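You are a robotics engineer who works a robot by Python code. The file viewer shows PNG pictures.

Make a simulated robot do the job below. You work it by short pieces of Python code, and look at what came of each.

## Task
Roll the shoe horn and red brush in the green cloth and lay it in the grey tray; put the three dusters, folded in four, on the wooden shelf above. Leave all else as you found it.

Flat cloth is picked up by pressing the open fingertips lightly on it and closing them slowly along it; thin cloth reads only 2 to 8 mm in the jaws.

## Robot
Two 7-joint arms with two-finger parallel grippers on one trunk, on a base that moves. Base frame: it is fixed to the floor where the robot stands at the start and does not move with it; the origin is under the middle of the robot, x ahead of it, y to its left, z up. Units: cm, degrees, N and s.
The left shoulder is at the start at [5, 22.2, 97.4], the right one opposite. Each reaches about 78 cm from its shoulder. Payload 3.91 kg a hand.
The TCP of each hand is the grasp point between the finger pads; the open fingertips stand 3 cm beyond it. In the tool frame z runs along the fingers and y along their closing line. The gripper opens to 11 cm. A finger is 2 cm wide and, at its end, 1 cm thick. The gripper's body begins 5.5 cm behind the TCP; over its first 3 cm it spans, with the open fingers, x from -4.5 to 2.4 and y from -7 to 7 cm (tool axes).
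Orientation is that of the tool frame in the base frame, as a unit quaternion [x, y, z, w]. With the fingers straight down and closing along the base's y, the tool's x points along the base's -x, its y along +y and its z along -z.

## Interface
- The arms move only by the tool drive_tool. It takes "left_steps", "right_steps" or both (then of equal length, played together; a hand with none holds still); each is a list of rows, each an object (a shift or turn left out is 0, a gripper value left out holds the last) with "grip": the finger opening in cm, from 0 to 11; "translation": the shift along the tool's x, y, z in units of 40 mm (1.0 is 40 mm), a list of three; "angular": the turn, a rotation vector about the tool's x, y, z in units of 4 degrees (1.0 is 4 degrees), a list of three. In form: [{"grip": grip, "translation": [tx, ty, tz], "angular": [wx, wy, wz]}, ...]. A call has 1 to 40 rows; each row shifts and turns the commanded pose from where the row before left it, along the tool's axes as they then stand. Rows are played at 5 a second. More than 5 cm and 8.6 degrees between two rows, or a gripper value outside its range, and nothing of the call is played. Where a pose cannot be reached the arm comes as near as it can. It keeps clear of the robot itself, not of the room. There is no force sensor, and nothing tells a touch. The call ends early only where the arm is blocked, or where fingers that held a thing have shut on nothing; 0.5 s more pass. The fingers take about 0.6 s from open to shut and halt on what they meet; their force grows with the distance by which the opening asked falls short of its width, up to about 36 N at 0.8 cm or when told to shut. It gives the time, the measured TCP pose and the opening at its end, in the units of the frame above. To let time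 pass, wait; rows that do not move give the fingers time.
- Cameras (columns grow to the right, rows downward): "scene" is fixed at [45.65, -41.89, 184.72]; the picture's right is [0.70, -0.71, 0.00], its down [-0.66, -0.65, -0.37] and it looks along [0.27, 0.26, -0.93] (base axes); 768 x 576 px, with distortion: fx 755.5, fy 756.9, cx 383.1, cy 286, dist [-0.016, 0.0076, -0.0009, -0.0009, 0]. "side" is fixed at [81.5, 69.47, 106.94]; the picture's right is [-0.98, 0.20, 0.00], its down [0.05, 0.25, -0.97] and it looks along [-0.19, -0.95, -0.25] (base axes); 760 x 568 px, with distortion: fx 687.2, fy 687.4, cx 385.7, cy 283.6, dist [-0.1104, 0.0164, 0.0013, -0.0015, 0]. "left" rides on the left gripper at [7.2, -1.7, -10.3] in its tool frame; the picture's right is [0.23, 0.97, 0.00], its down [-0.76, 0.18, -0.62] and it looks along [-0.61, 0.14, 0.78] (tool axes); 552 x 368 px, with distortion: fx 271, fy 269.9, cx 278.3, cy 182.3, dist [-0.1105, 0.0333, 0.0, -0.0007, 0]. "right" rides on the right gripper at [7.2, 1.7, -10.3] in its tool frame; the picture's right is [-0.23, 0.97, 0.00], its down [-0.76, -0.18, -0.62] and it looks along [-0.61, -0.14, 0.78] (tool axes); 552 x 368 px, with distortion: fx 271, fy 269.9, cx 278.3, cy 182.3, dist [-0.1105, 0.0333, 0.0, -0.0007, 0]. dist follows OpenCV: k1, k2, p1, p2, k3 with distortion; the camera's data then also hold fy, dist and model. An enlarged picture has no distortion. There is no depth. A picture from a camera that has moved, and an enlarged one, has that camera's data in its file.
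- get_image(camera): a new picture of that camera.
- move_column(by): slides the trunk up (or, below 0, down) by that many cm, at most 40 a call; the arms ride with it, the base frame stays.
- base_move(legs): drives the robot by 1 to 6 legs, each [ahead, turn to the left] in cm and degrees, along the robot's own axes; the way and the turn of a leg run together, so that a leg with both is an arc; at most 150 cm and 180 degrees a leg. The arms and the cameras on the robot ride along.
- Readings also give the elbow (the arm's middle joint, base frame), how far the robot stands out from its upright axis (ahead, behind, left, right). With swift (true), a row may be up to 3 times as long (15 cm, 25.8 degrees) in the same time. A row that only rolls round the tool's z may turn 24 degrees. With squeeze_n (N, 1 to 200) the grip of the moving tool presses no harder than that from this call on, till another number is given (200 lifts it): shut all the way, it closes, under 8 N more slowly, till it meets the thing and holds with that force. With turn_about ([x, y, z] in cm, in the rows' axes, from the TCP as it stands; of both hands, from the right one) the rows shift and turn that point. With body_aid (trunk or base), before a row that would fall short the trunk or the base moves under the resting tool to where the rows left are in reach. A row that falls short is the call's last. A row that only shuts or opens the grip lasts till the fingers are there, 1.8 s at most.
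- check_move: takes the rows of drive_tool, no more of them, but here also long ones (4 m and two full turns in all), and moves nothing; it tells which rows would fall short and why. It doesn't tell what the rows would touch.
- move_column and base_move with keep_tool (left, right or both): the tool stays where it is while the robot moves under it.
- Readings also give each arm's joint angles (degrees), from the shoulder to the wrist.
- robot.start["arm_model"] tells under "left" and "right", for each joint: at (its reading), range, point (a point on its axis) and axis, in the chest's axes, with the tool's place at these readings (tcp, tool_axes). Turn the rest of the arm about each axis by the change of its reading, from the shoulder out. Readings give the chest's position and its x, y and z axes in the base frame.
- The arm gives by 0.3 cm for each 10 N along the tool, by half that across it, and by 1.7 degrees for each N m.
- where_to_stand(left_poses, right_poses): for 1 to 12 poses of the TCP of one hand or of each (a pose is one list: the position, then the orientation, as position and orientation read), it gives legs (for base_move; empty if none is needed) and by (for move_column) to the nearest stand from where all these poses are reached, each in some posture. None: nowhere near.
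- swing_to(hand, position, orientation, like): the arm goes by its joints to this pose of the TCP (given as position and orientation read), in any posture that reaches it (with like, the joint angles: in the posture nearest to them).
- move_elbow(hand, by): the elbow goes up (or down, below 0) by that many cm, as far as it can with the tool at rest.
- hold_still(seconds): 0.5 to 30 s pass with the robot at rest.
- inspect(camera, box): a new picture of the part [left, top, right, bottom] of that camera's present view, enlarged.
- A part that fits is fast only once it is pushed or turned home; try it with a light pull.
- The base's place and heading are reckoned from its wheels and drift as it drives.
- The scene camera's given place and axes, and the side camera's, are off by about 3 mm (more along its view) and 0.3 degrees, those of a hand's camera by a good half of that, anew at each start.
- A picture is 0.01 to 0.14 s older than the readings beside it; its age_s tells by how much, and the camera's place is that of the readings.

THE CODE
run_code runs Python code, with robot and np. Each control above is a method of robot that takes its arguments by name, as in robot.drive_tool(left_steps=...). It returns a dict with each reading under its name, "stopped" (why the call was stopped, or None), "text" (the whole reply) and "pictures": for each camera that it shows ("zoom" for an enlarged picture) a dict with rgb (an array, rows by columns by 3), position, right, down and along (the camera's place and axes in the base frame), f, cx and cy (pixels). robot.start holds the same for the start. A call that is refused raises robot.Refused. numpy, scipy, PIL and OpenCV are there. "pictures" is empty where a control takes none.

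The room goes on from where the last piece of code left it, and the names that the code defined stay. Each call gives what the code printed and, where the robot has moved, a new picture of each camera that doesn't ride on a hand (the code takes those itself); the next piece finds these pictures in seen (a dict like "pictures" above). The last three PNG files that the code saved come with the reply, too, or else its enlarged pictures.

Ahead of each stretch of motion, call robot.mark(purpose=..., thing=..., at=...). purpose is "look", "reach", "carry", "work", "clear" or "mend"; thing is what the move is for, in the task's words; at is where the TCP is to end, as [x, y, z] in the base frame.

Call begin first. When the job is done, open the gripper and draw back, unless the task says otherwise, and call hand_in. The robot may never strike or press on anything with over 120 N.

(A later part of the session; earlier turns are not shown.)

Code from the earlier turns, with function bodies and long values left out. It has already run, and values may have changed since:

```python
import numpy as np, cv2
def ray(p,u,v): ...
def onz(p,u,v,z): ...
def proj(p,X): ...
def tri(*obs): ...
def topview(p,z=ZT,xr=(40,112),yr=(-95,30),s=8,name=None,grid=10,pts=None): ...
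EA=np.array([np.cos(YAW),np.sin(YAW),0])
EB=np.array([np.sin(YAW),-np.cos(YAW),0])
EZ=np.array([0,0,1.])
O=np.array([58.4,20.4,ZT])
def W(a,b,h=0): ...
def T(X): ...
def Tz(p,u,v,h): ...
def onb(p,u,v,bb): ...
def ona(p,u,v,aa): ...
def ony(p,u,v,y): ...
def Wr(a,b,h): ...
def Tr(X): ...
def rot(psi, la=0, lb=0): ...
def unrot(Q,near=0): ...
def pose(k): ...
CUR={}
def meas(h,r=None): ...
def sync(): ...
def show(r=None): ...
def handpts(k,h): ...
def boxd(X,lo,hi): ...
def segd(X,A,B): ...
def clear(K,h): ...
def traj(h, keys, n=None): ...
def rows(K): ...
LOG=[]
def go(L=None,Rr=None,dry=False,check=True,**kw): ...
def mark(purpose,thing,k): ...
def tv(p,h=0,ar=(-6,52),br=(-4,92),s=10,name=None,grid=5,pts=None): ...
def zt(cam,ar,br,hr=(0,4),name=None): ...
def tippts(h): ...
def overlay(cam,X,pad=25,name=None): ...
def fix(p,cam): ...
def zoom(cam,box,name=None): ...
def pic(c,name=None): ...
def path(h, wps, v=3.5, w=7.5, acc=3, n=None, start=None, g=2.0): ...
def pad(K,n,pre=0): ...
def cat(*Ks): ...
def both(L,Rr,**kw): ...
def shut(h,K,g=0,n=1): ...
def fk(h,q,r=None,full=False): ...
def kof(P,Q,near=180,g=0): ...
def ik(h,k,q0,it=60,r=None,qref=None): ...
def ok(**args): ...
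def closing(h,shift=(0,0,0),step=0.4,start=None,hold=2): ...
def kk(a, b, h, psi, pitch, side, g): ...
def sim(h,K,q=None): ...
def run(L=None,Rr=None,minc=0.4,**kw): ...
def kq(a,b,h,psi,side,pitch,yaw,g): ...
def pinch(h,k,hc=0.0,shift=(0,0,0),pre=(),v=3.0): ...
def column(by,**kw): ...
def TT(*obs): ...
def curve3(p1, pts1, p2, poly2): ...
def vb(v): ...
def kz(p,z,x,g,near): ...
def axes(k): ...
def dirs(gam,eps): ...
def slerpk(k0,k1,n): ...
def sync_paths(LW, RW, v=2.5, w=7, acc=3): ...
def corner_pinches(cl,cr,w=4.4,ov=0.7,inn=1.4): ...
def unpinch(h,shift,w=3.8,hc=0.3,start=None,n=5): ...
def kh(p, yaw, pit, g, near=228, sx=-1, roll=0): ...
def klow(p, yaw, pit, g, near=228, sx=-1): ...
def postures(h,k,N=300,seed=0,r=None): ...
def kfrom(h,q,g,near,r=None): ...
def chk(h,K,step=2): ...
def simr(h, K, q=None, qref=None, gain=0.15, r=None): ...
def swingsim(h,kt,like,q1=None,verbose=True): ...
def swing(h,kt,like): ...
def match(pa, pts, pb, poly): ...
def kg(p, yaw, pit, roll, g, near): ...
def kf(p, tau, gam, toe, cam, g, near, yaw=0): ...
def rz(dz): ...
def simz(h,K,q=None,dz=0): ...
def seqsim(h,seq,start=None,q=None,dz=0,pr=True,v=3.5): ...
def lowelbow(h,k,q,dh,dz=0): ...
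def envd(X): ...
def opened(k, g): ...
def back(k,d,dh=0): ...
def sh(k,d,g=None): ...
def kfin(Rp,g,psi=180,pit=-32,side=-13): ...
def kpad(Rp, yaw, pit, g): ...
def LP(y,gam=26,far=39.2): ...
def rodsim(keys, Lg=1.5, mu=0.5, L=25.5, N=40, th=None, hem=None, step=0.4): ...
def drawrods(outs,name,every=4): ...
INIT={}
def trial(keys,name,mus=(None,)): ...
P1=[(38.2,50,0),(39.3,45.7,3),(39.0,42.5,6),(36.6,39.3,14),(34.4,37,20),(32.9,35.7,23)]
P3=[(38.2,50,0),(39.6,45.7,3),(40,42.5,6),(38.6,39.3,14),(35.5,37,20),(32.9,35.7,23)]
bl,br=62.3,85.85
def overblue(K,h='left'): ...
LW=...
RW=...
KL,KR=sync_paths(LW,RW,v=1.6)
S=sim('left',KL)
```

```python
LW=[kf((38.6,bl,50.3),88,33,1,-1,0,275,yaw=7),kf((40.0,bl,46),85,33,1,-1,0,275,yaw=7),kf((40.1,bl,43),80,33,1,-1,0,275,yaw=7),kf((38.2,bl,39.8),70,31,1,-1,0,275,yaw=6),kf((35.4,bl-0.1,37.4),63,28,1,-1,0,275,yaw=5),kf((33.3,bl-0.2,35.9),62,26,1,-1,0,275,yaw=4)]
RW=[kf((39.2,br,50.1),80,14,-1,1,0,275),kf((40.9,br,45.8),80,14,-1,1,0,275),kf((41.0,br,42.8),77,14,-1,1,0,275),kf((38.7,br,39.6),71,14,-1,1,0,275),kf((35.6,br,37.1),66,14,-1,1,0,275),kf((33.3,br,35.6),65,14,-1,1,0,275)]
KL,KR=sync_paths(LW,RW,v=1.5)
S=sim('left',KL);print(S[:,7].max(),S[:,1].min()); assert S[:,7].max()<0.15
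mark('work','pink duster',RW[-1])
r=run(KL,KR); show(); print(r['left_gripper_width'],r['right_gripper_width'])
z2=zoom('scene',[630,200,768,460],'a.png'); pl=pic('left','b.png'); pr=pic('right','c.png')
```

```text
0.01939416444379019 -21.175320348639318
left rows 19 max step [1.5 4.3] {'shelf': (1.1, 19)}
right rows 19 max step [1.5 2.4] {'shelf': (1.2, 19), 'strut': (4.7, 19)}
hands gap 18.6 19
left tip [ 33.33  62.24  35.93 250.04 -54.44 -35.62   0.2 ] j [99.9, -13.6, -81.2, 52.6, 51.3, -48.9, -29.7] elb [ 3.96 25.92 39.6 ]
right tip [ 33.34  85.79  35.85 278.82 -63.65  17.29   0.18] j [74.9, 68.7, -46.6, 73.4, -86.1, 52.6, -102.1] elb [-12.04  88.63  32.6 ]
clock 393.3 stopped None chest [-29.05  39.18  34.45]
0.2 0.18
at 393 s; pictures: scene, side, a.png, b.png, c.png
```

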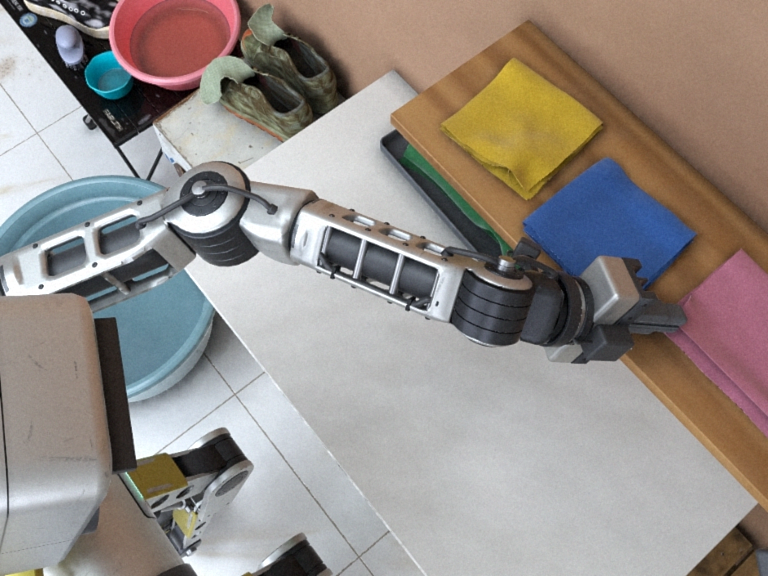

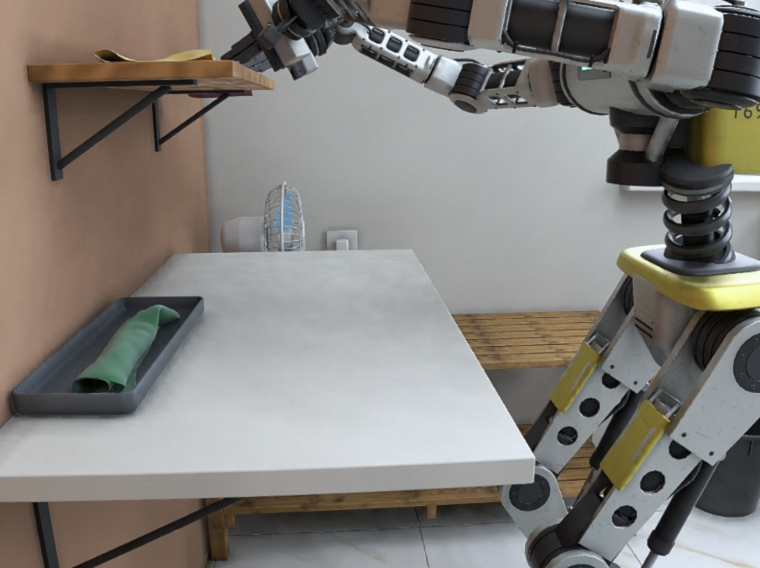

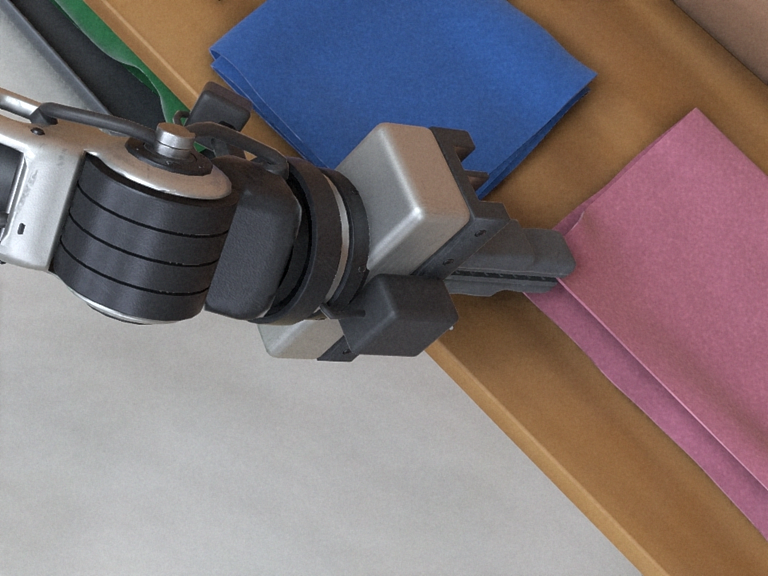

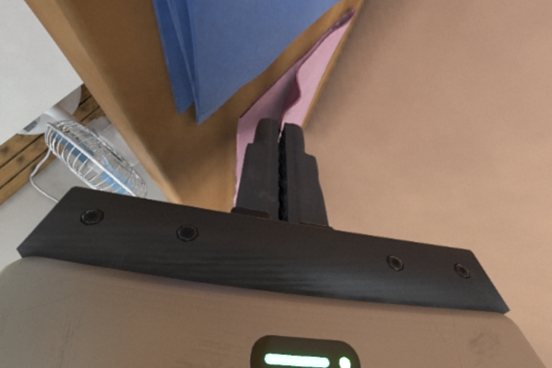

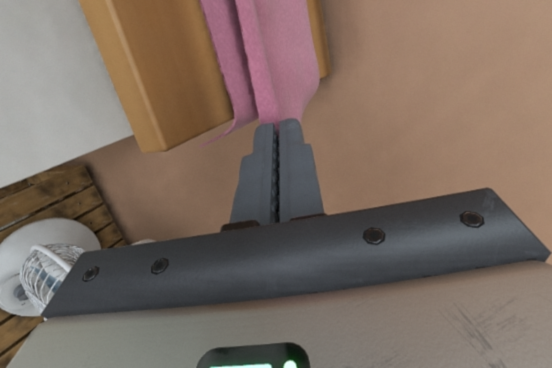

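```python
print('lower',[np.round(Tz(z2,*uv,33.9),1) for uv in [(528,297),(600,370),(690,455),(766,540)]])
for h in (34.3,35,35.9): print('upper',h,[np.round(Tz(z2,*uv,h),1) for uv in [(558,280),(620,342),(690,414),(766,492)]])
print('fold',[np.round(Tz(z2,*uv,34.3),1) for uv in [(696,108),(766,172)]])
zr=zoom('right',[170,0,370,160],'a.png'); zl=zoom('left',[180,0,400,210],'b.png')
print('right cam lower',[np.round(Tz(pr,*uv,33.9),1) for uv in [(202,0),(215,45),(230,95),(237,118)]])
for h in (34.3,35,35.7):print('right cam upper',h,[np.round(Tz(pr,*uv,h),1) for uv in [(234,0),(245,50),(255,95),(261,120)]])
zs=zoom('side',[170,40,300,130],'c.png')
```

```text
lower [array([32.2, 62.6, 33.9]), array([32.1, 67. , 33.9]), array([32.3, 72.1, 33.9]), array([32. , 76.7, 33.9])]
upper 34.3 [array([33.6, 62.9, 34.3]), array([33.6, 66.7, 34.3]), array([33.5, 70.9, 34.3]), array([33.4, 75.3, 34.3])]
upper 35 [array([33.2, 62.9, 35. ]), array([33.2, 66.6, 35. ]), array([33.1, 70.8, 35. ]), array([33. , 75.1, 35. ])]
upper 35.9 [array([32.8, 62.9, 35.9]), array([32.7, 66.6, 35.9]), array([32.6, 70.7, 35.9]), array([32.5, 75. , 35.9])]
fold [array([45.2, 61.1, 34.3]), array([45.2, 65.4, 34.3])]
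right cam lower [array([32.5, 78.3, 33.9]), array([32.6, 80.5, 33.9]), array([32.6, 83.1, 33.9]), array([32.7, 84.4, 33.9])]
right cam upper 34.3 [array([34.7, 78.3, 34.3]), array([34.5, 81. , 34.3]), array([34.4, 83.5, 34.3]), array([34.4, 85.1, 34.3])]
right cam upper 35 [array([33.6, 78.6, 35. ]), array([33.5, 81.1, 35. ]), array([33.4, 83.4, 35. ]), array([33.3, 84.8, 35. ])]
right cam upper 35.7 [array([32.6, 78.9, 35.7]), array([32.4, 81.1, 35.7]), array([32.3, 83.3, 35.7]), array([32.3, 84.6, 35.7])]
at 393 s; pictures: a.png, b.png, c.png
```

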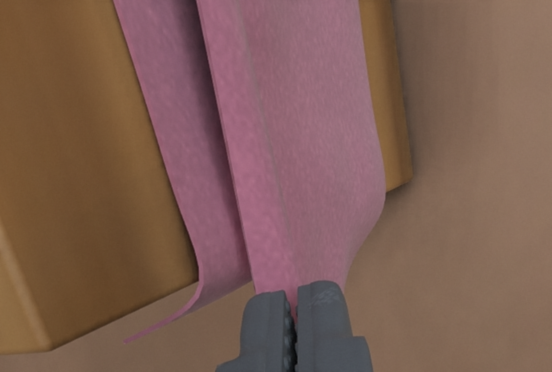

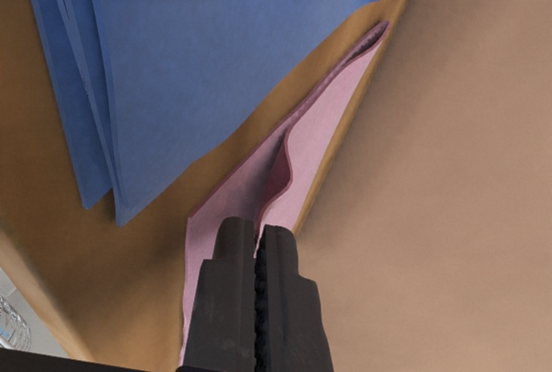

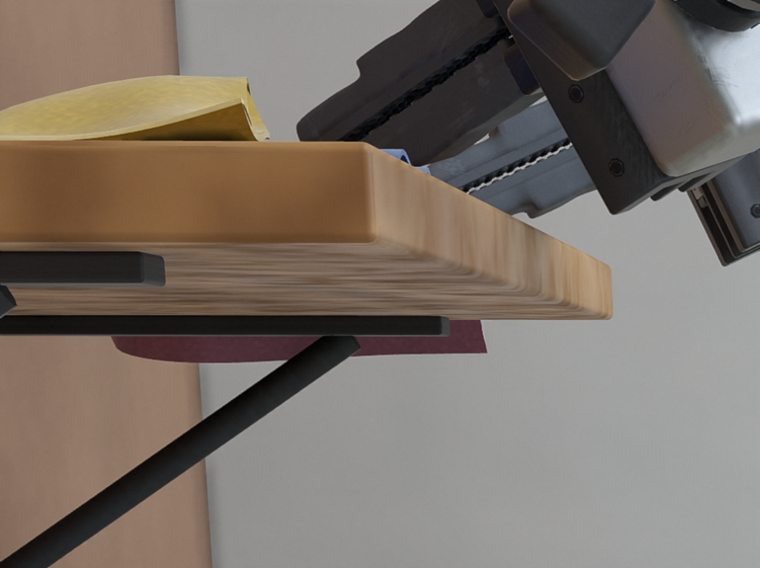

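```python
kl=sh(CUR['left'],(-0.35,-0.15,-0.15)); kr=sh(CUR['right'],(0,0.1,0))
ol,orr=opened(kl,1.8),opened(kr,1.8)
A0,B0=both([tuple(kl)],[tuple(kr)],v=0.5,acc=1)
A1,B1=both([tuple(ol)],[tuple(orr)],sl=A0[-1],sr=B0[-1],g=0.9,acc=1)
restL=kf((15,49,38),62,26,1,-1,4,275,yaw=4)
LW=[tuple(back(ol,3.2))+(1.2,),tuple(back(ol,6.5,0.4))+(2.5,),tuple(restL)]
pre=klow((25.6,83.9,30.5),-4,12,4.8,near=275)
RW=[tuple(back(orr,3.2))+(1.2,),tuple(back(orr,7.2,0.0))+(2.5,),tuple(kh((24.2,84.3,34.4),-6,16,4,near=275))+(2.0,),tuple(pre)+(1.5,)]
print(np.round(RW,1))
A2,B2=both(LW,RW,sl=A1[-1],sr=B1[-1],v=3.5,g=1.0)
A=cat(A0,A1,A2);B=cat(B0,B1,B2)
go(A,B,dry=True)
print([(float(a) if a else None,float(b) if b else None) for a,b in overblue(A)])
print(np.round(sim('left',A)[::3]).astype(int));print(np.round(sim('right',B)[::2]).astype(int)); print(np.round(B,1))
```

```text
[[ 30.6  86.8  36.3 278.9 -63.4  17.5   1.8   1.2]
 [ 26.7  87.9  36.3 278.9 -63.4  17.5   1.8   2.5]
 [ 24.2  84.3  34.4 276.  -73.6   7.7   4.    2. ]
 [ 26.1  83.9  32.8 274.  -77.8   5.4   4.8   1.5]]
left rows 17 max step [3.4 0. ] {'shelf': (0.9, 9)}
right rows 17 max step [2.7 6.3] {'shelf': (1.2, 0), 'strut': (4.7, 5)}
hands gap 18.6 0
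every row is in reach
[(43.7, 36.1), (43.6, 36.0), (43.5, 36.0), (43.7, 35.9), (41.6, 35.9), (42.0, 35.9), (42.0, 35.9), (44.2, 35.9), (35.9, 35.9), (39.9, 35.9), (None, 40.1), (38.4, None), (None, None), (None, None), (None, None), (None, None), (None, None), (None, None)]
[[100 -13 -81  53  51 -49 -29   0   4  26  40  17  51  45]
 [100 -13 -81  54  51 -50 -28   0   4  26  40  16  51  45]
 [100 -13 -81  53  52 -50 -30   0   4  26  40  17  51  46]
 [101  -8 -81  65  49 -54 -24   0   5  23  40  14  50  46]
 [102   3 -80  89  46 -64 -13   0   5  17  41   8  46  46]
 [104  14 -77 113  48 -75  -4   0   4  12  42   0  40  47]]
[[  75   69  -47   73  -86   53 -102    0  -12   89   33   14   91   45]
 [  75   69  -46   73  -86   53 -103    0  -12   89   33   14   91   45]
 [  76   68  -47   72  -86   54 -103    0  -12   88   33   14   91   45]
 [  76   68  -46   72  -86   54 -103    0  -12   88   33   14   91   45]
 [  75   70  -46   74  -85   54 -102    0  -13   89   33   13   92   45]
 [  71   77  -45   80  -80   52 -102    0  -16   90   33   10   93   45]
 [  65   88  -46   92  -77   43  -99    0  -21   91   35    6   92   44]
 [  59   96  -51  109 -105   23  -69    0  -25   91   36    3   86   40]
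 [  59   94  -54  109 -122   20  -54    0  -24   91   36    4   85   38]]
[[ 33.3  85.8  35.6 278.9 -63.4  17.5   0. ]
 [ 33.3  85.9  35.6 278.9 -63.4  17.5   0. ]
 [ 33.3  85.9  35.6 278.9 -63.4  17.5   0. ]
 [ 33.4  85.9  35.8 278.9 -63.4  17.5   0.4]
 [ 33.6  85.9  36.1 278.9 -63.4  17.5   1.3]
 [ 33.6  85.9  36.3 278.9 -63.4  17.5   1.8]
 [ 33.6  86.   36.3 278.9 -63.4  17.5   1.8]
 [ 33.3  86.1  36.3 278.9 -63.4  17.5   1.8]
 [ 32.4  86.3  36.3 278.9 -63.4  17.5   1.8]
 [ 31.1  86.6  36.3 278.9 -63.4  17.5   1.8]
 [ 29.3  87.2  36.3 278.9 -63.4  17.5   1.8]
 [ 26.9  87.8  36.3 278.9 -63.4  17.5   1.8]
 [ 25.5  87.   36.  278.4 -65.6  15.2   2.3]
 [ 24.5  85.1  35.  277.  -70.7  10.2   3.4]
 [ 24.3  84.2  34.2 275.7 -74.4   7.2   4.2]
 [ 25.   83.9  33.4 274.7 -76.5   5.9   4.6]
 [ 25.8  83.9  33.  274.2 -77.5   5.5   4.8]
 [ 26.1  83.9  32.8 274.  -77.8   5.4   4.8]]
at 393 s; pictures: scene, side
```

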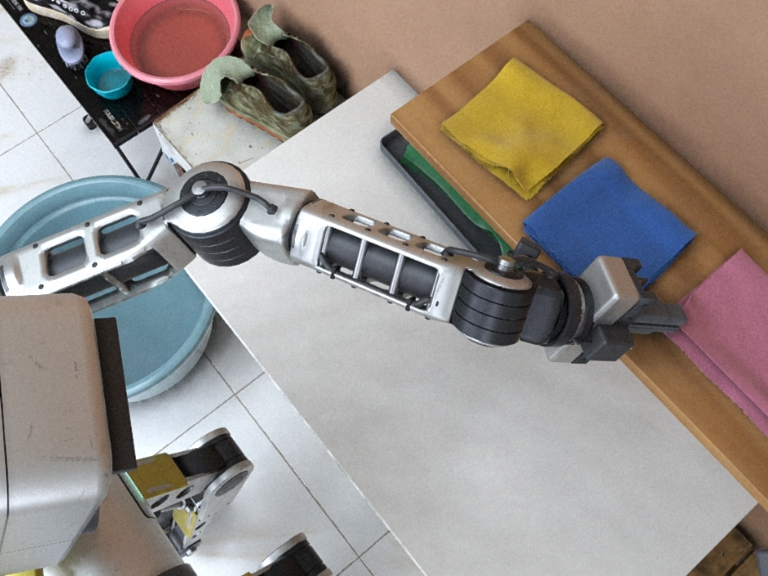

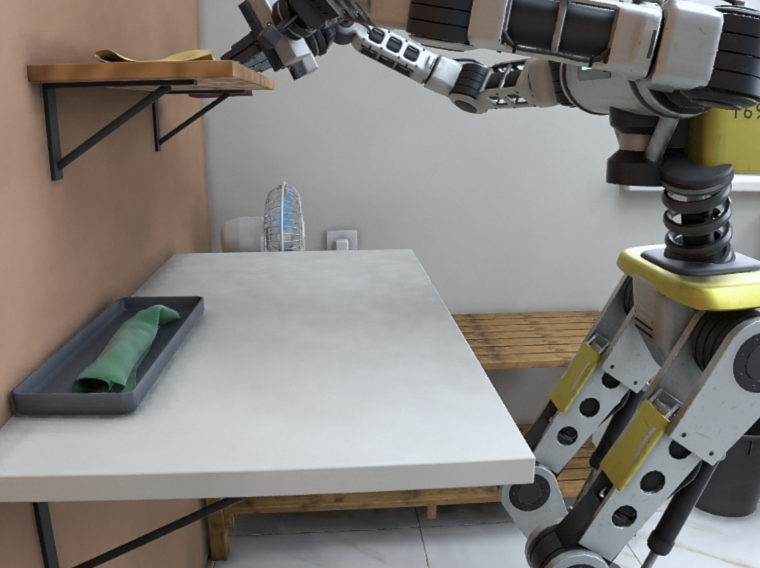

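```python
LW=[tuple(back(ol,3.0,0.1))+(1.2,),tuple(back(ol,6.5,0.8))+(2.5,),tuple(restL)]
RW=[tuple(sh(orr,(-2.8,0.3,0)))+(1.2,),tuple(kh((26.3,85.6,36.0),-12,22,2.4,near=275))+(2.5,),tuple(kh((24.9,84.3,34.2),-6,15,4.2,near=275))+(2.0,),tuple(pre)+(1.5,)]
A2,B2=both(LW,RW,sl=A1[-1],sr=B1[-1],v=3.5,g=1.0)
A=cat(A0,A1,A2);B=cat(B0,B1,B2)
mark('clear','pink duster',pre)
r=run(A,B); show()
z2=zoom('scene',[630,200,768,460],'a.png'); pr=pic('right','b.png'); zs=zoom('side',[170,40,300,130],'c.png')
```

```text
left rows 17 max step [3.4 0. ] {'shelf': (0.9, 7)}
right rows 17 max step [2.4 4.4] {'shelf': (1.1, 11), 'strut': (4.7, 5)}
hands gap 18.6 0
left tip [ 15.05  49.01  37.99 250.29 -54.82 -35.46   3.89] j [105.9, 17.1, -77.4, 118.8, 49.3, -77.0, -1.3] elb [ 3.77 10.14 42.8 ]
right tip [ 26.17  83.85  33.08 274.41 -77.92   5.59   4.88] j [59.5, 92.9, -54.5, 108.1, -122.3, 19.9, -54.3] elb [-23.52  91.25  35.4 ]
clock 397.2 stopped None chest [-29.05  39.19  34.43]
at 397 s; pictures: scene, side, a.png, b.png, c.png
```

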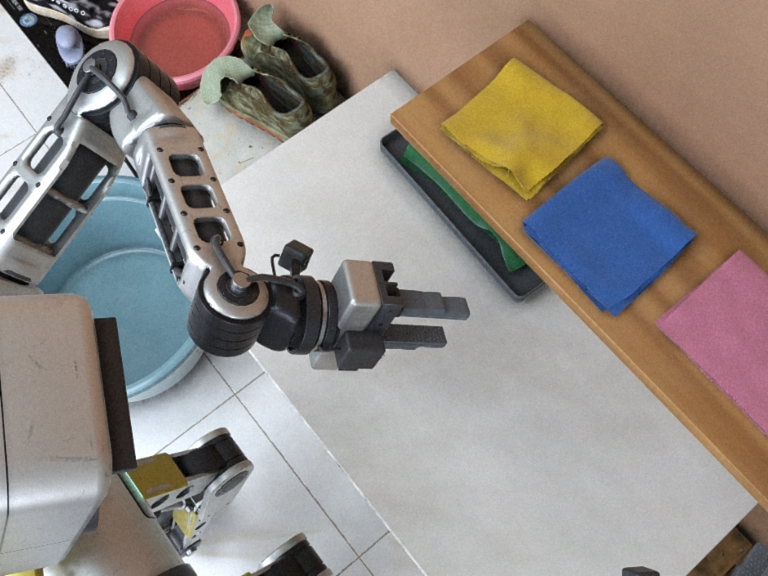

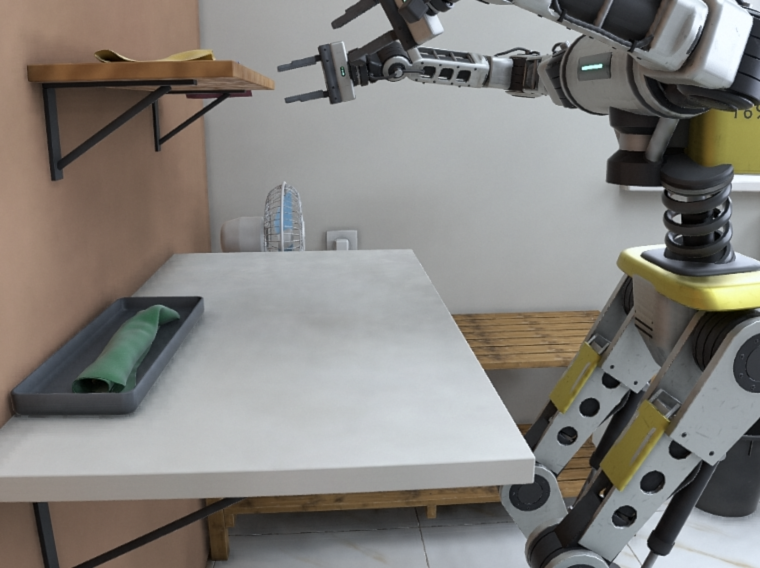

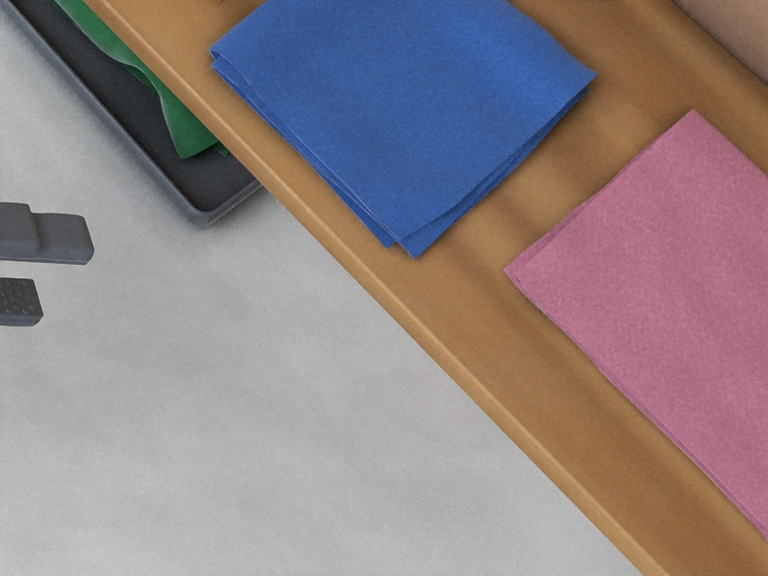

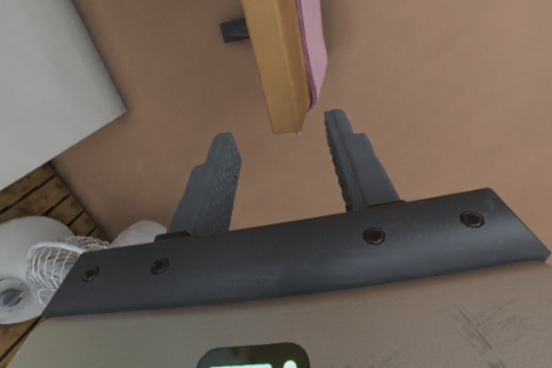

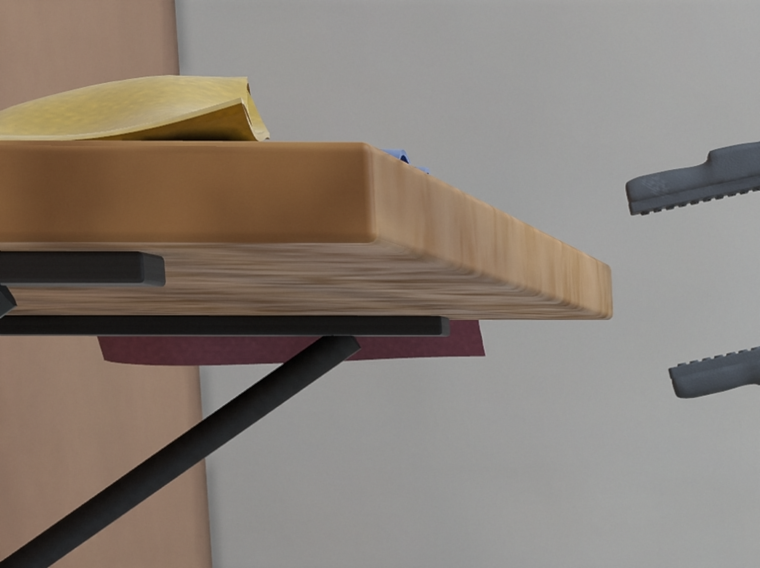

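```python
zr=zoom('right',[240,70,350,150],'a.png')
for bb in (85,85.5,86): print(bb,[np.round(onb(zs,*uv,bb),1) for uv in [(485,355),(380,359),(260,365),(170,366),(104,360)]])
print('shelf corner bottom',np.round(onb(zs,612,318,84.3),1),'top',np.round(onb(zs,611,265,84.3),1))
print('lower pad tip',np.round(onb(zs,669,368,82.9),1),'upper pad tip',np.round(onb(zs,631,214,82.9),1))
print('shelf corner by right cam',np.round(ona(pr,274,133,27.2),1),np.round(ona(pr,298,131,27.2),1))
print(TT((zs,485,355),(pr,299,134)))
```

```text
85 [array([31.7, 85. , 31. ]), array([35.1, 85. , 30.8]), array([39.1, 85. , 30.6]), array([42.1, 85. , 30.6]), array([44.2, 85. , 30.8])]
85.5 [array([31.7, 85.5, 31. ]), array([35.2, 85.5, 30.8]), array([39.2, 85.5, 30.6]), array([42.1, 85.5, 30.6]), array([44.3, 85.5, 30.8])]
86 [array([31.8, 86. , 31. ]), array([35.3, 86. , 30.8]), array([39.3, 86. , 30.6]), array([42.2, 86. , 30.6]), array([44.4, 86. , 30.8])]
shelf corner bottom [27.4 84.3 32.1] top [27.3 84.3 33.8]
lower pad tip [25.5 82.9 30.5] upper pad tip [26.5 82.9 35.4]
shelf corner by right cam [27.2 84.2 32.6] [27.2 84.2 34.1]
(array([32.11, 86.88, 31.92]), [0.97, 0.97])
at 397 s; pictures: a.png
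```

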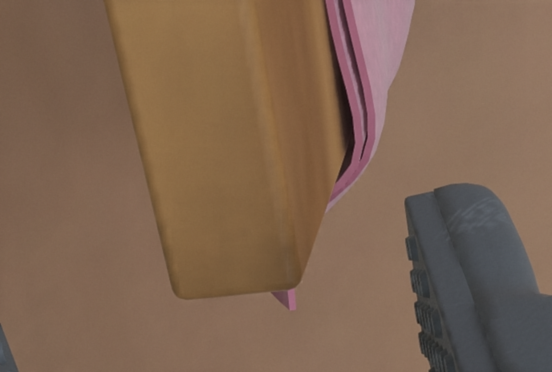

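```python
for aa in (31.7,32.1,32.5): print(aa,np.round(ona(zr,293,309,aa),2),'bend',np.round(ona(zr,327,210,aa),2), 'edge',np.round(ona(zr,352,150,aa),2))
print('corner',np.round(ona(zr,178,298,27.2),2),np.round(ona(zr,300,286,27.2),2))
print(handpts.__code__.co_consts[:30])
A_,w_=handpts(CUR['right'],'right');print(A_.shape)
P_,Q_=pose(CUR['right'])
X_=np.array([Q_.inv().apply(W(*x)-P_) for x in A_]) if A_[:,2].mean()<70 else Q_.inv().apply(A_-P_)
print(np.round(X_,1).tolist())
```

```text
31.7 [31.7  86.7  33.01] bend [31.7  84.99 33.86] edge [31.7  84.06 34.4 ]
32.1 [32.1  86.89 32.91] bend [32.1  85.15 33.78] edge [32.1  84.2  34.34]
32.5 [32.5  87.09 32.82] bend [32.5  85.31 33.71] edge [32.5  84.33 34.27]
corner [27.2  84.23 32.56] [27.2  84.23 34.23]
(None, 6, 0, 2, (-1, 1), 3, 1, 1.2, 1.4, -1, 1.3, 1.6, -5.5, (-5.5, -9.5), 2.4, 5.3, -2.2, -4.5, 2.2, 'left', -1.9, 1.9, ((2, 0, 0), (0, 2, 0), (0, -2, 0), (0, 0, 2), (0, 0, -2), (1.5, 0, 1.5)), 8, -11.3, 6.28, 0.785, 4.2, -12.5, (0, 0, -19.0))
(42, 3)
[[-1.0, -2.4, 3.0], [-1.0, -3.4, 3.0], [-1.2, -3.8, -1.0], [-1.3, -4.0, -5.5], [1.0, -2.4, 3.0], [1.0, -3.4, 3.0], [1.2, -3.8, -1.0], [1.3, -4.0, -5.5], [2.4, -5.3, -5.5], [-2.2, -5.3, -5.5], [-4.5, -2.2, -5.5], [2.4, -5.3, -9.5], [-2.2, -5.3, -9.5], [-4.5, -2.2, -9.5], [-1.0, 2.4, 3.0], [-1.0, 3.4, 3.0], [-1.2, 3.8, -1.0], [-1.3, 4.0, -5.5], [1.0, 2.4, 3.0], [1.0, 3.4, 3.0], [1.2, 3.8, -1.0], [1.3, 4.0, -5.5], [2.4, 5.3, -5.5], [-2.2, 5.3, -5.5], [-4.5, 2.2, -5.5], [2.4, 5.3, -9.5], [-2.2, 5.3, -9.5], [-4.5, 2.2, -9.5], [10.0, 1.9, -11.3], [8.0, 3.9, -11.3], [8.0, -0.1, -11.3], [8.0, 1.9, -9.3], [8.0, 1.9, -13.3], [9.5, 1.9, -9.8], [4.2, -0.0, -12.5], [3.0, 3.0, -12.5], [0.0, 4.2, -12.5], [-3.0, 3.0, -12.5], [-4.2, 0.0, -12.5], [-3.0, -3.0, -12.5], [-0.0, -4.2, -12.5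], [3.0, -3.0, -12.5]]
at 397 s; pictures: none, as the robot has not moved
```

```python
def dense(k):
    g=k[6]/2;pts=[]
    for s in(-1,1):
        for zz in np.linspace(3,-5.5,18):
            wx=np.interp(zz,[-5.5,-1,3],[1.3,1.2,1.0]);t=np.interp(zz,[-5.5,-1,3],[1.6,1.4,1.0])
            for x in(-wx,0,wx):
                for y in(g,g+t): pts.append((x,s*y,zz))
    nf=len(pts)
    for zz in(-5.5,-7,-8.5,-9.5):
        for y in np.linspace(-5.3,5.3,22):
            for x in(2.4,1,0,-1,-2.2): pts.append((x,y,zz))
    P,Q=pose(k);X=(P+Q.apply(np.array(pts))-O)@np.array([EA,EB,EZ]).T
    return X,nf
def dclear(K):
    o=[]
    lo=np.array([27.2,24.4,32.0]);hi=np.array([49,84.3,33.8])
    for k in K:
        X,nf=dense(k);d=np.maximum(lo-X,X-hi);dd=np.where((d<0).all(1),d.max(1),np.linalg.norm(np.maximum(d,0),axis=1))
        o.append((round(float(dd[:nf].min()),2),round(float(dd[nf:].min()),2)))
    return o
print(np.round(dense(CUR['right'])[0][:3],1),CUR['right'])
HW=[tuple(klow((28.5,83.7,30.3),-4,12,4.8,near=275))+(2.0,),tuple(klow((33.9,83.5,30.15),-4,12,4.9,near=275))+(2.0,),tuple(klow((34.7,85.15,30.35),-4.5,12,5.2,near=275))+(0.9,),tuple(klow((35.0,86.0,31.6),-6.5,12,4.6,near=275))+(0.8,),tuple(klow((36.3,86.15,31.6),-8,12,4.5,near=275))+(0.9,),tuple(klow((38.1,86.1,31.35),-8.5,12,4.5,near=275))+(0.9,)]
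K=path('right',HW,acc=2)
for k,c in zip(K,dclear(K)): print(np.round(k,1),c)
go(None,K,dry=True); print(np.round(sim('right',K)[::3]).astype(int))
```

```text
[[25.7 84.9 30.5]
 [25.5 84.9 29.5]
 [25.6 83.9 30.5]] [ 26.1   83.87  32.85 274.   -77.81   5.44   4.8 ]
[ 26.1  83.9  32.8 274.  -77.8   5.4   4.8] (1.52, 9.36)
[ 26.6  83.8  32.8 274.  -77.8   5.4   4.8] (1.36, 8.89)
[ 28.   83.7  32.7 274.  -77.8   5.4   4.8] (1.25, 7.49)
[ 29.9  83.6  32.6 274.  -77.8   5.4   4.8] (1.17, 5.56)
[ 32.2  83.5  32.6 274.  -77.8   5.4   4.8] (0.84, 3.33)
[ 34.   83.5  32.5 274.  -77.8   5.4   4.9] (0.49, 1.56)
[ 34.7  83.7  32.6 274.  -77.8   5.5   5. ] (0.4, 0.88)
[ 35.1  84.6  32.7 274.3 -77.8   5.8   5.1] (0.22, 0.63)
[ 35.3  85.3  33.1 274.8 -77.7   6.5   5.1] (0.37, 0.62)
[ 35.4  85.9  33.8 276.1 -77.6   8.3   4.7] (0.73, 0.68)
[ 35.9  86.   33.8 277.3 -77.4   9.9   4.5] (0.88, 0.5)
[ 36.9  86.1  33.8 278.1 -77.2  10.9   4.5] (0.95, 0.63)
[ 37.7  86.1  33.7 278.4 -77.2  11.4   4.5] (0.99, 0.67)
[ 38.4  86.   33.6 278.5 -77.1  11.5   4.5] (1.01, 0.66)
[ 38.6  86.   33.6 278.5 -77.1  11.5   4.5] (1.01, 0.64)
right rows 14 max step [2.3 1.3] {'shelf': (0.8, 9), 'strut': (1.8, 5)}
every row is in reach
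[[  59   93  -55  108 -123   20  -53    0  -24   91   35    5   85   37]
 [  61   84  -53  101 -121   23  -60    0  -20   91   33    8   85   37]
 [  65   74  -54   90 -117   26  -70    0  -15   90   31   13   85   37]
 [  68   73  -54   82  -99   26  -89    0  -14   89   32   14   88   38]
 [  70   67  -53   74  -90   28 -103    0  -12   88   31   16   89   38]]
at 397 s; pictures: scene, side
```

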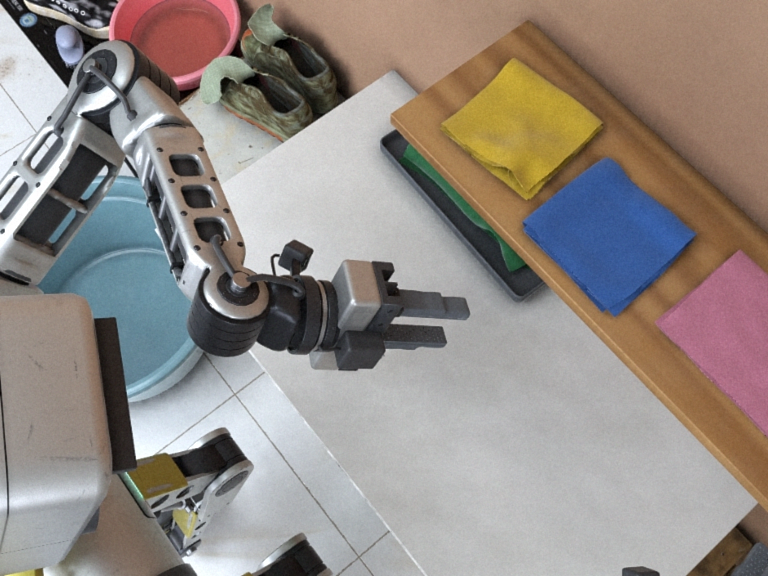

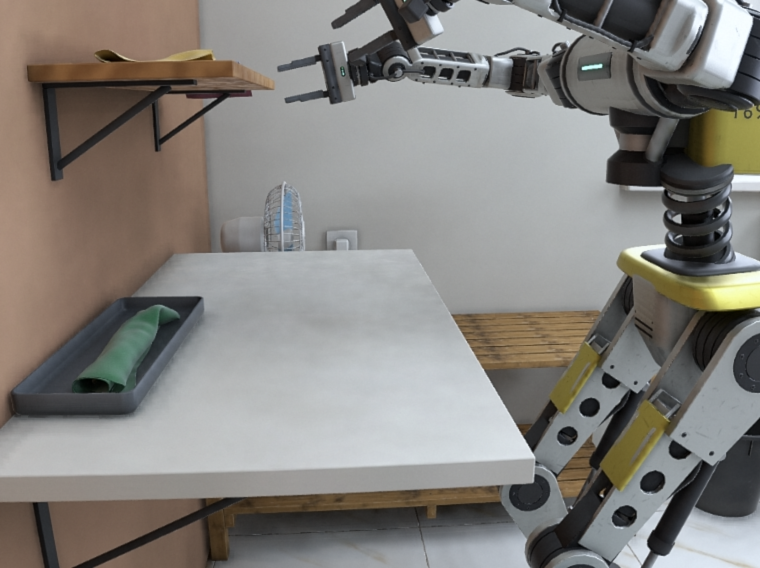

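```python
HW=[tuple(klow((28.5,83.7,30.3),-4,12,4.8,near=275))+(2.0,),tuple(klow((33.9,83.5,30.1),-4,12,4.9,near=275))+(1.8,),tuple(klow((34.6,85.2,30.3),-4.5,12,5.2,near=275))+(0.7,),tuple(klow((35.0,86.0,31.6),-6.5,12,4.6,near=275))+(0.6,)]
K=path('right',HW,acc=2); print(dclear(K))
mark('reach','pink duster',K[-1])
r=run(None,K,minc=0.1); show()
zr=zoom('right',[190,60,370,190],'a.png'); zs=zoom('side',[170,40,300,130],'b.png')
```

```text
[(1.52, 9.36), (1.36, 8.89), (1.25, 7.48), (1.16, 5.66), (0.89, 3.62), (0.62, 1.89), (0.45, 1.07), (0.43, 0.84), (0.27, 0.71), (0.37, 0.65), (0.65, 0.61), (0.78, 0.66), (0.79, 0.67)]
right rows 12 max step [2.1 0.8] {'shelf': (0.8, 12), 'strut': (1.8, 6)}
left tip [ 15.07  49.03  37.99 250.29 -54.82 -35.46   3.89] j [105.8, 17.1, -77.4, 118.8, 49.2, -77.0, -1.3] elb [ 3.77 10.14 42.8 ]
right tip [ 35.53  85.94  34.08 276.4  -77.66   8.87   4.69] j [69.7, 72.5, -55.3, 81.5, -97.1, 25.8, -91.2] elb [-13.97  89.36  31.9 ]
clock 400.1 stopped None chest [-29.05  39.19  34.46]
at 400 s; pictures: scene, side, a.png, b.png
```

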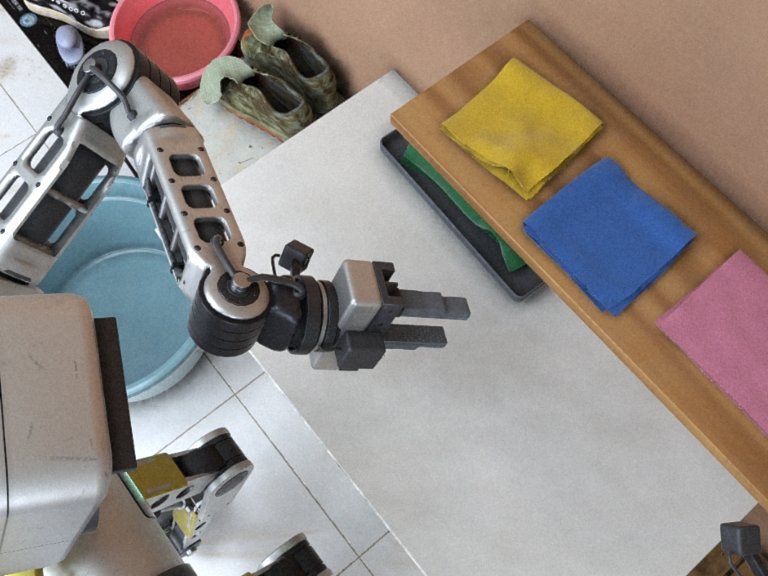

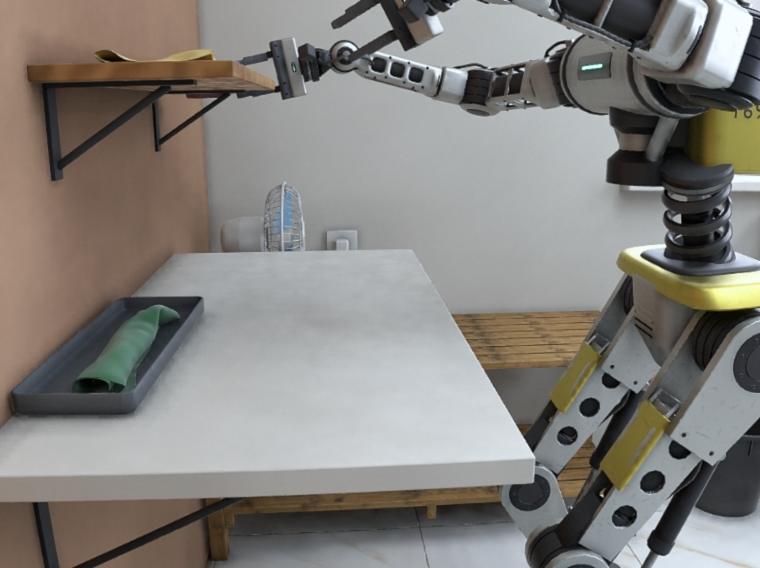

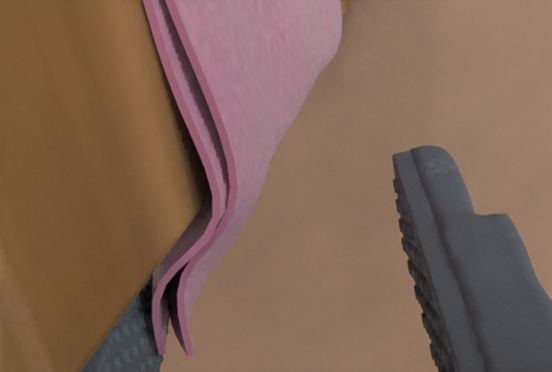

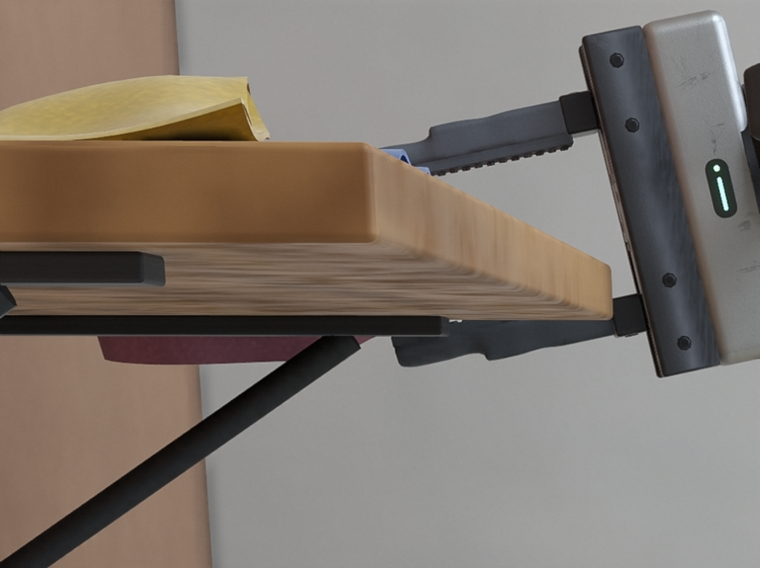

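```python
print('lower',[np.round(ona(zr,*uv,32.2),2) for uv in [(175,110),(215,195),(205,240),(160,285),(157,320),(162,354)]])
print('upper',[np.round(ona(zr,*uv,32.2),2) for uv in [(195,80),(235,195),(220,240),(183,290),(190,355)]])
print('pad',[np.round(ona(zr,*uv,32.2),2) for uv in [(150,290),(160,365)]])
```

```text
lower [array([32.2 , 82.74, 34.18]), array([32.2 , 84.08, 34.46]), array([32.2, 84.8, 34.1]), array([32.2 , 85.53, 33.08]), array([32.2 , 86.2 , 32.82]), array([32.2 , 86.91, 32.7 ])]
upper [array([32.2 , 82.38, 34.6 ]), array([32.2 , 84.12, 34.77]), array([32.2 , 84.83, 34.35]), array([32.2 , 85.66, 33.47]), array([32.2 , 86.96, 33.23])]
pad [array([32.2 , 85.61, 32.87]), array([32.2 , 87.14, 32.59])]
at 400 s; pictures: none, as the robot has not moved
```

```python
HW=[tuple(klow((36.2,86.1,31.35),-8,12,4.5,near=275))+(0.7,),tuple(klow((38.0,86.05,31.05),-8.5,12,4.5,near=275))+(0.8,),tuple(klow((38.25,86.25,32.0),-8,12,3.8,near=275))+(0.6,),tuple(klow((38.25,86.15,33.5),-8,12,2.4,near=275))+(0.7,)]
K=path('right',HW,acc=2); print(dclear(K))
mark('reach','pink duster',K[-1])
r=run(None,K,minc=0.1); show()
zr=zoom('right',[190,60,370,230],'a.png'); zs=zoom('side',[170,40,300,130],'b.png'); z2=zoom('scene',[630,200,768,460],'c.png')
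```

```text
[(0.79, 0.67), (0.82, 0.57), (0.91, 0.46), (1.0, 0.57), (1.05, 0.59), (1.08, 0.58), (1.05, 0.65), (0.95, 0.74), (0.9, 0.71), (0.86, 0.68)]
right rows 9 max step [0.8 0.7] {'shelf': (0.8, 0), 'strut': (3.8, 0)}
left tip [ 15.06  49.03  37.98 250.29 -54.82 -35.46   3.89] j [105.8, 17.1, -77.4, 118.8, 49.2, -77.0, -1.3] elb [ 3.77 10.14 42.8 ]
right tip [ 38.55  86.13  34.93 277.86 -77.43  10.73   2.38] j [73.0, 65.2, -53.8, 71.0, -90.6, 29.4, -102.9] elb [-10.53  87.76  31.5 ]
clock 402.3 stopped None chest [-29.05  39.19  34.46]
at 402 s; pictures: scene, side, a.png, b.png, c.png
```

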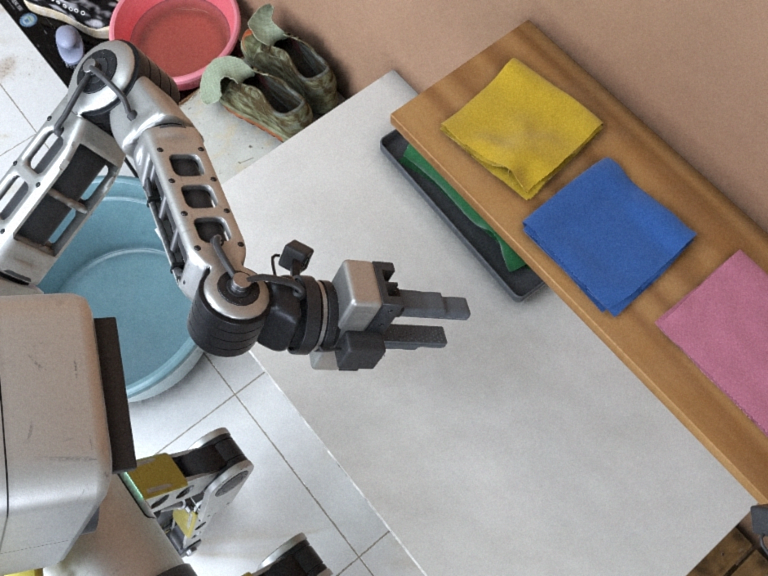

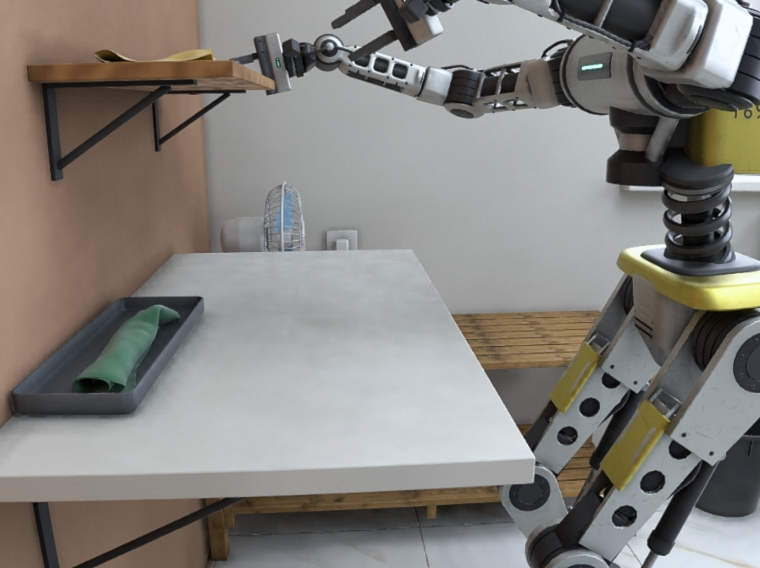

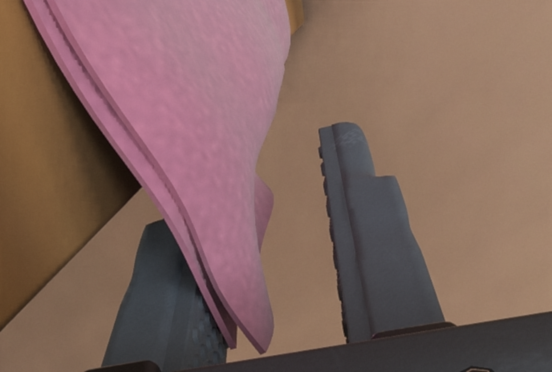

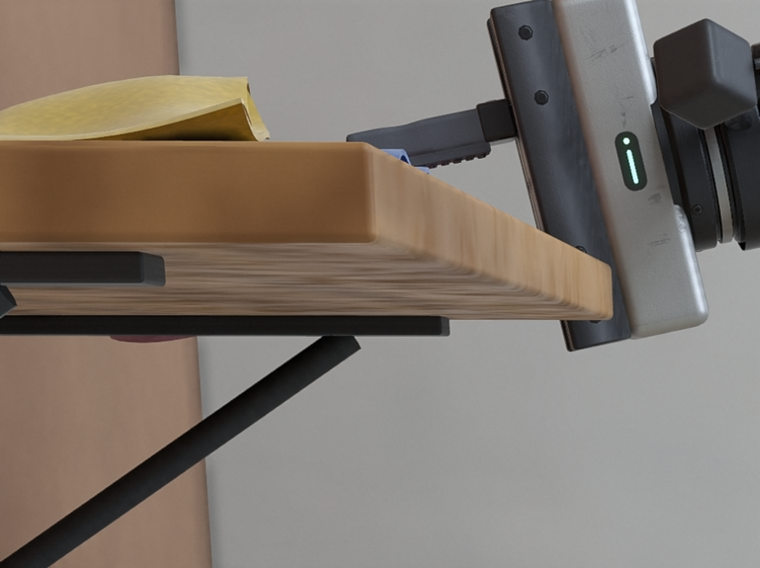

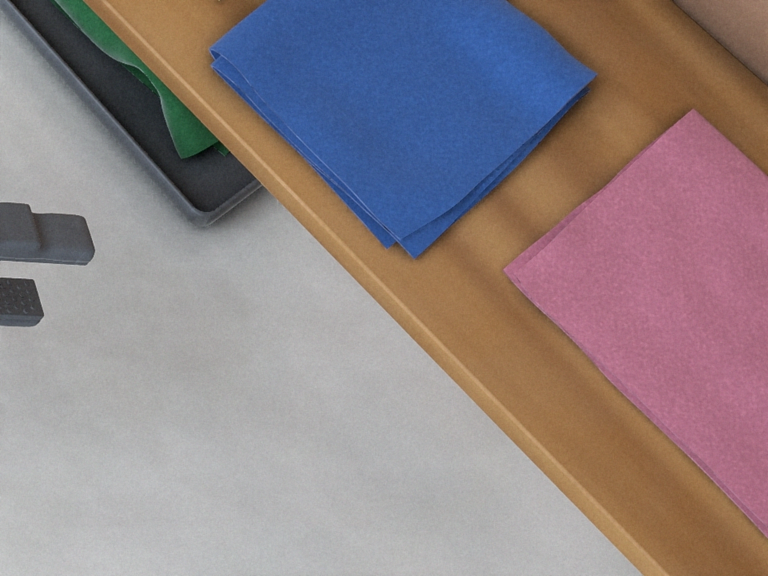

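```python
print(CUR); show()
zr=zoom('right',[190,60,370,230],'a.png')
print('lower corner',np.round(ona(zr,233,348,32.3),2),'upper corner',np.round(ona(zr,262,353,32.3),2))
print('near edge',[np.round(ona(zr,*uv,32.3),2) for uv in [(30,0),(90,105),(145,190),(195,275)]])
print('LOG',len(LOG))
# the blue duster's second fold, from the log
for i,(Ks,r_) in enumerate(LOG):
    if 'right' in Ks and 300<r_['clock']<345:
        K_=Ks['right']; print(i,r_['clock'],list(Ks),len(K_),np.round(K_[0],1),'->',np.round(K_[-1],1),r_['right_gripper_width'])
```

```text
{'left': array([ 15.  ,  49.  ,  38.  , 250.2 , -54.6 , -35.34,   4.  ]), 'right': array([ 38.5 ,  86.12,  34.67, 278.  , -77.24,  10.86,   2.4 ])}
left tip [ 15.06  49.03  37.98 250.29 -54.82 -35.46   3.89] j [105.8, 17.1, -77.4, 118.8, 49.2, -77.0, -1.3] elb [ 3.77 10.14 42.8 ]
right tip [ 38.55  86.13  34.93 277.86 -77.43  10.73   2.38] j [73.0, 65.2, -53.8, 71.0, -90.6, 29.4, -102.9] elb [-10.53  87.76  31.5 ]
clock 402.3 stopped None chest [-29.05  39.19  34.46]
lower corner [32.3  87.01 35.58] upper corner [32.3  87.13 36.11]
near edge [array([32.3 , 80.98, 34.17]), array([32.3 , 82.45, 34.49]), array([32.3 , 83.84, 34.91]), array([32.3 , 85.44, 35.3 ])]
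LOG 85
62 301.2 ['left', 'right'] 23 [ 20.   56.5  36.5 224.  -11.4  25.6   0. ] -> [ 21.   80.8  43.  283.4 -51.9  29.2   0. ] 0.22
63 306.5 ['left', 'right'] 14 [ 21.   80.8  43.  283.4 -51.9  29.2   0. ] -> [ 37.   84.6  48.7 289.7 -69.7  33.5   0. ] 0.22
64 309.8 ['left', 'right'] 6 [ 37.   84.6  48.7 289.7 -69.7  33.5   0. ] -> [ 36.2  84.6  52.7 290.4 -71.4  34.1   0. ] 0.22
65 313.9 ['left', 'right'] 17 [ 36.2  84.6  52.7 290.4 -71.4  34.1   0. ] -> [ 31.4  85.2  35.6 286.4 -60.9  31.1   0. ] 0.22
66 319.4 ['left', 'right'] 25 [ 31.4  85.2  35.6 286.4 -60.9  31.1   0. ] -> [ 26.5  83.9  32.7 274.  -77.8   5.4   4.8] 4.62
67 322.2 ['right'] 13 [ 26.5  83.9  32.7 274.  -77.8   5.4   4.8] -> [ 35.   86.1  34.8 274.  -77.8   5.4   2.2] 2.31
68 327.0 ['right'] 24 [ 35.   86.1  34.8 274.  -77.8   5.4   2.2] -> [ 35.4  63.5  60.3 322.  -86.9   3.    0. ] 0.31
69 332.0 ['right'] 17 [ 35.4  63.5  60.3 322.  -86.9   3.    0. ] -> [ 35.9  46.9  45.3 314.  -82.8   5.8   0. ] 0.31
70 335.2 ['right'] 11 [ 35.9  46.9  45.3 314.  -82.8   5.8   0. ] -> [ 37.4  54.8  39.3 285.  -72.7   6.4   0. ] 0.31
71 336.9 ['right'] 8 [ 37.4  54.8  39.3 285.  -72.7   6.4   0. ] -> [ 35.2  56.   35.8 277.  -76.7   6.7   0. ] 0.31
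72 340.5 ['right'] 17 [ 35.2  56.   35.8 277.  -76.7   6.7   0. ] -> [ 21.5  65.   35.5 275.  -62.   10.9   2.6] 2.44
73 344.3 ['right'] 19 [ 21.5  65.   35.5 275.  -62.   10.9   2.6] -> [ 36.7  72.5   6.7 180.  -35.   -0.    4. ] 4.05
at 402 s; pictures: a.png
```

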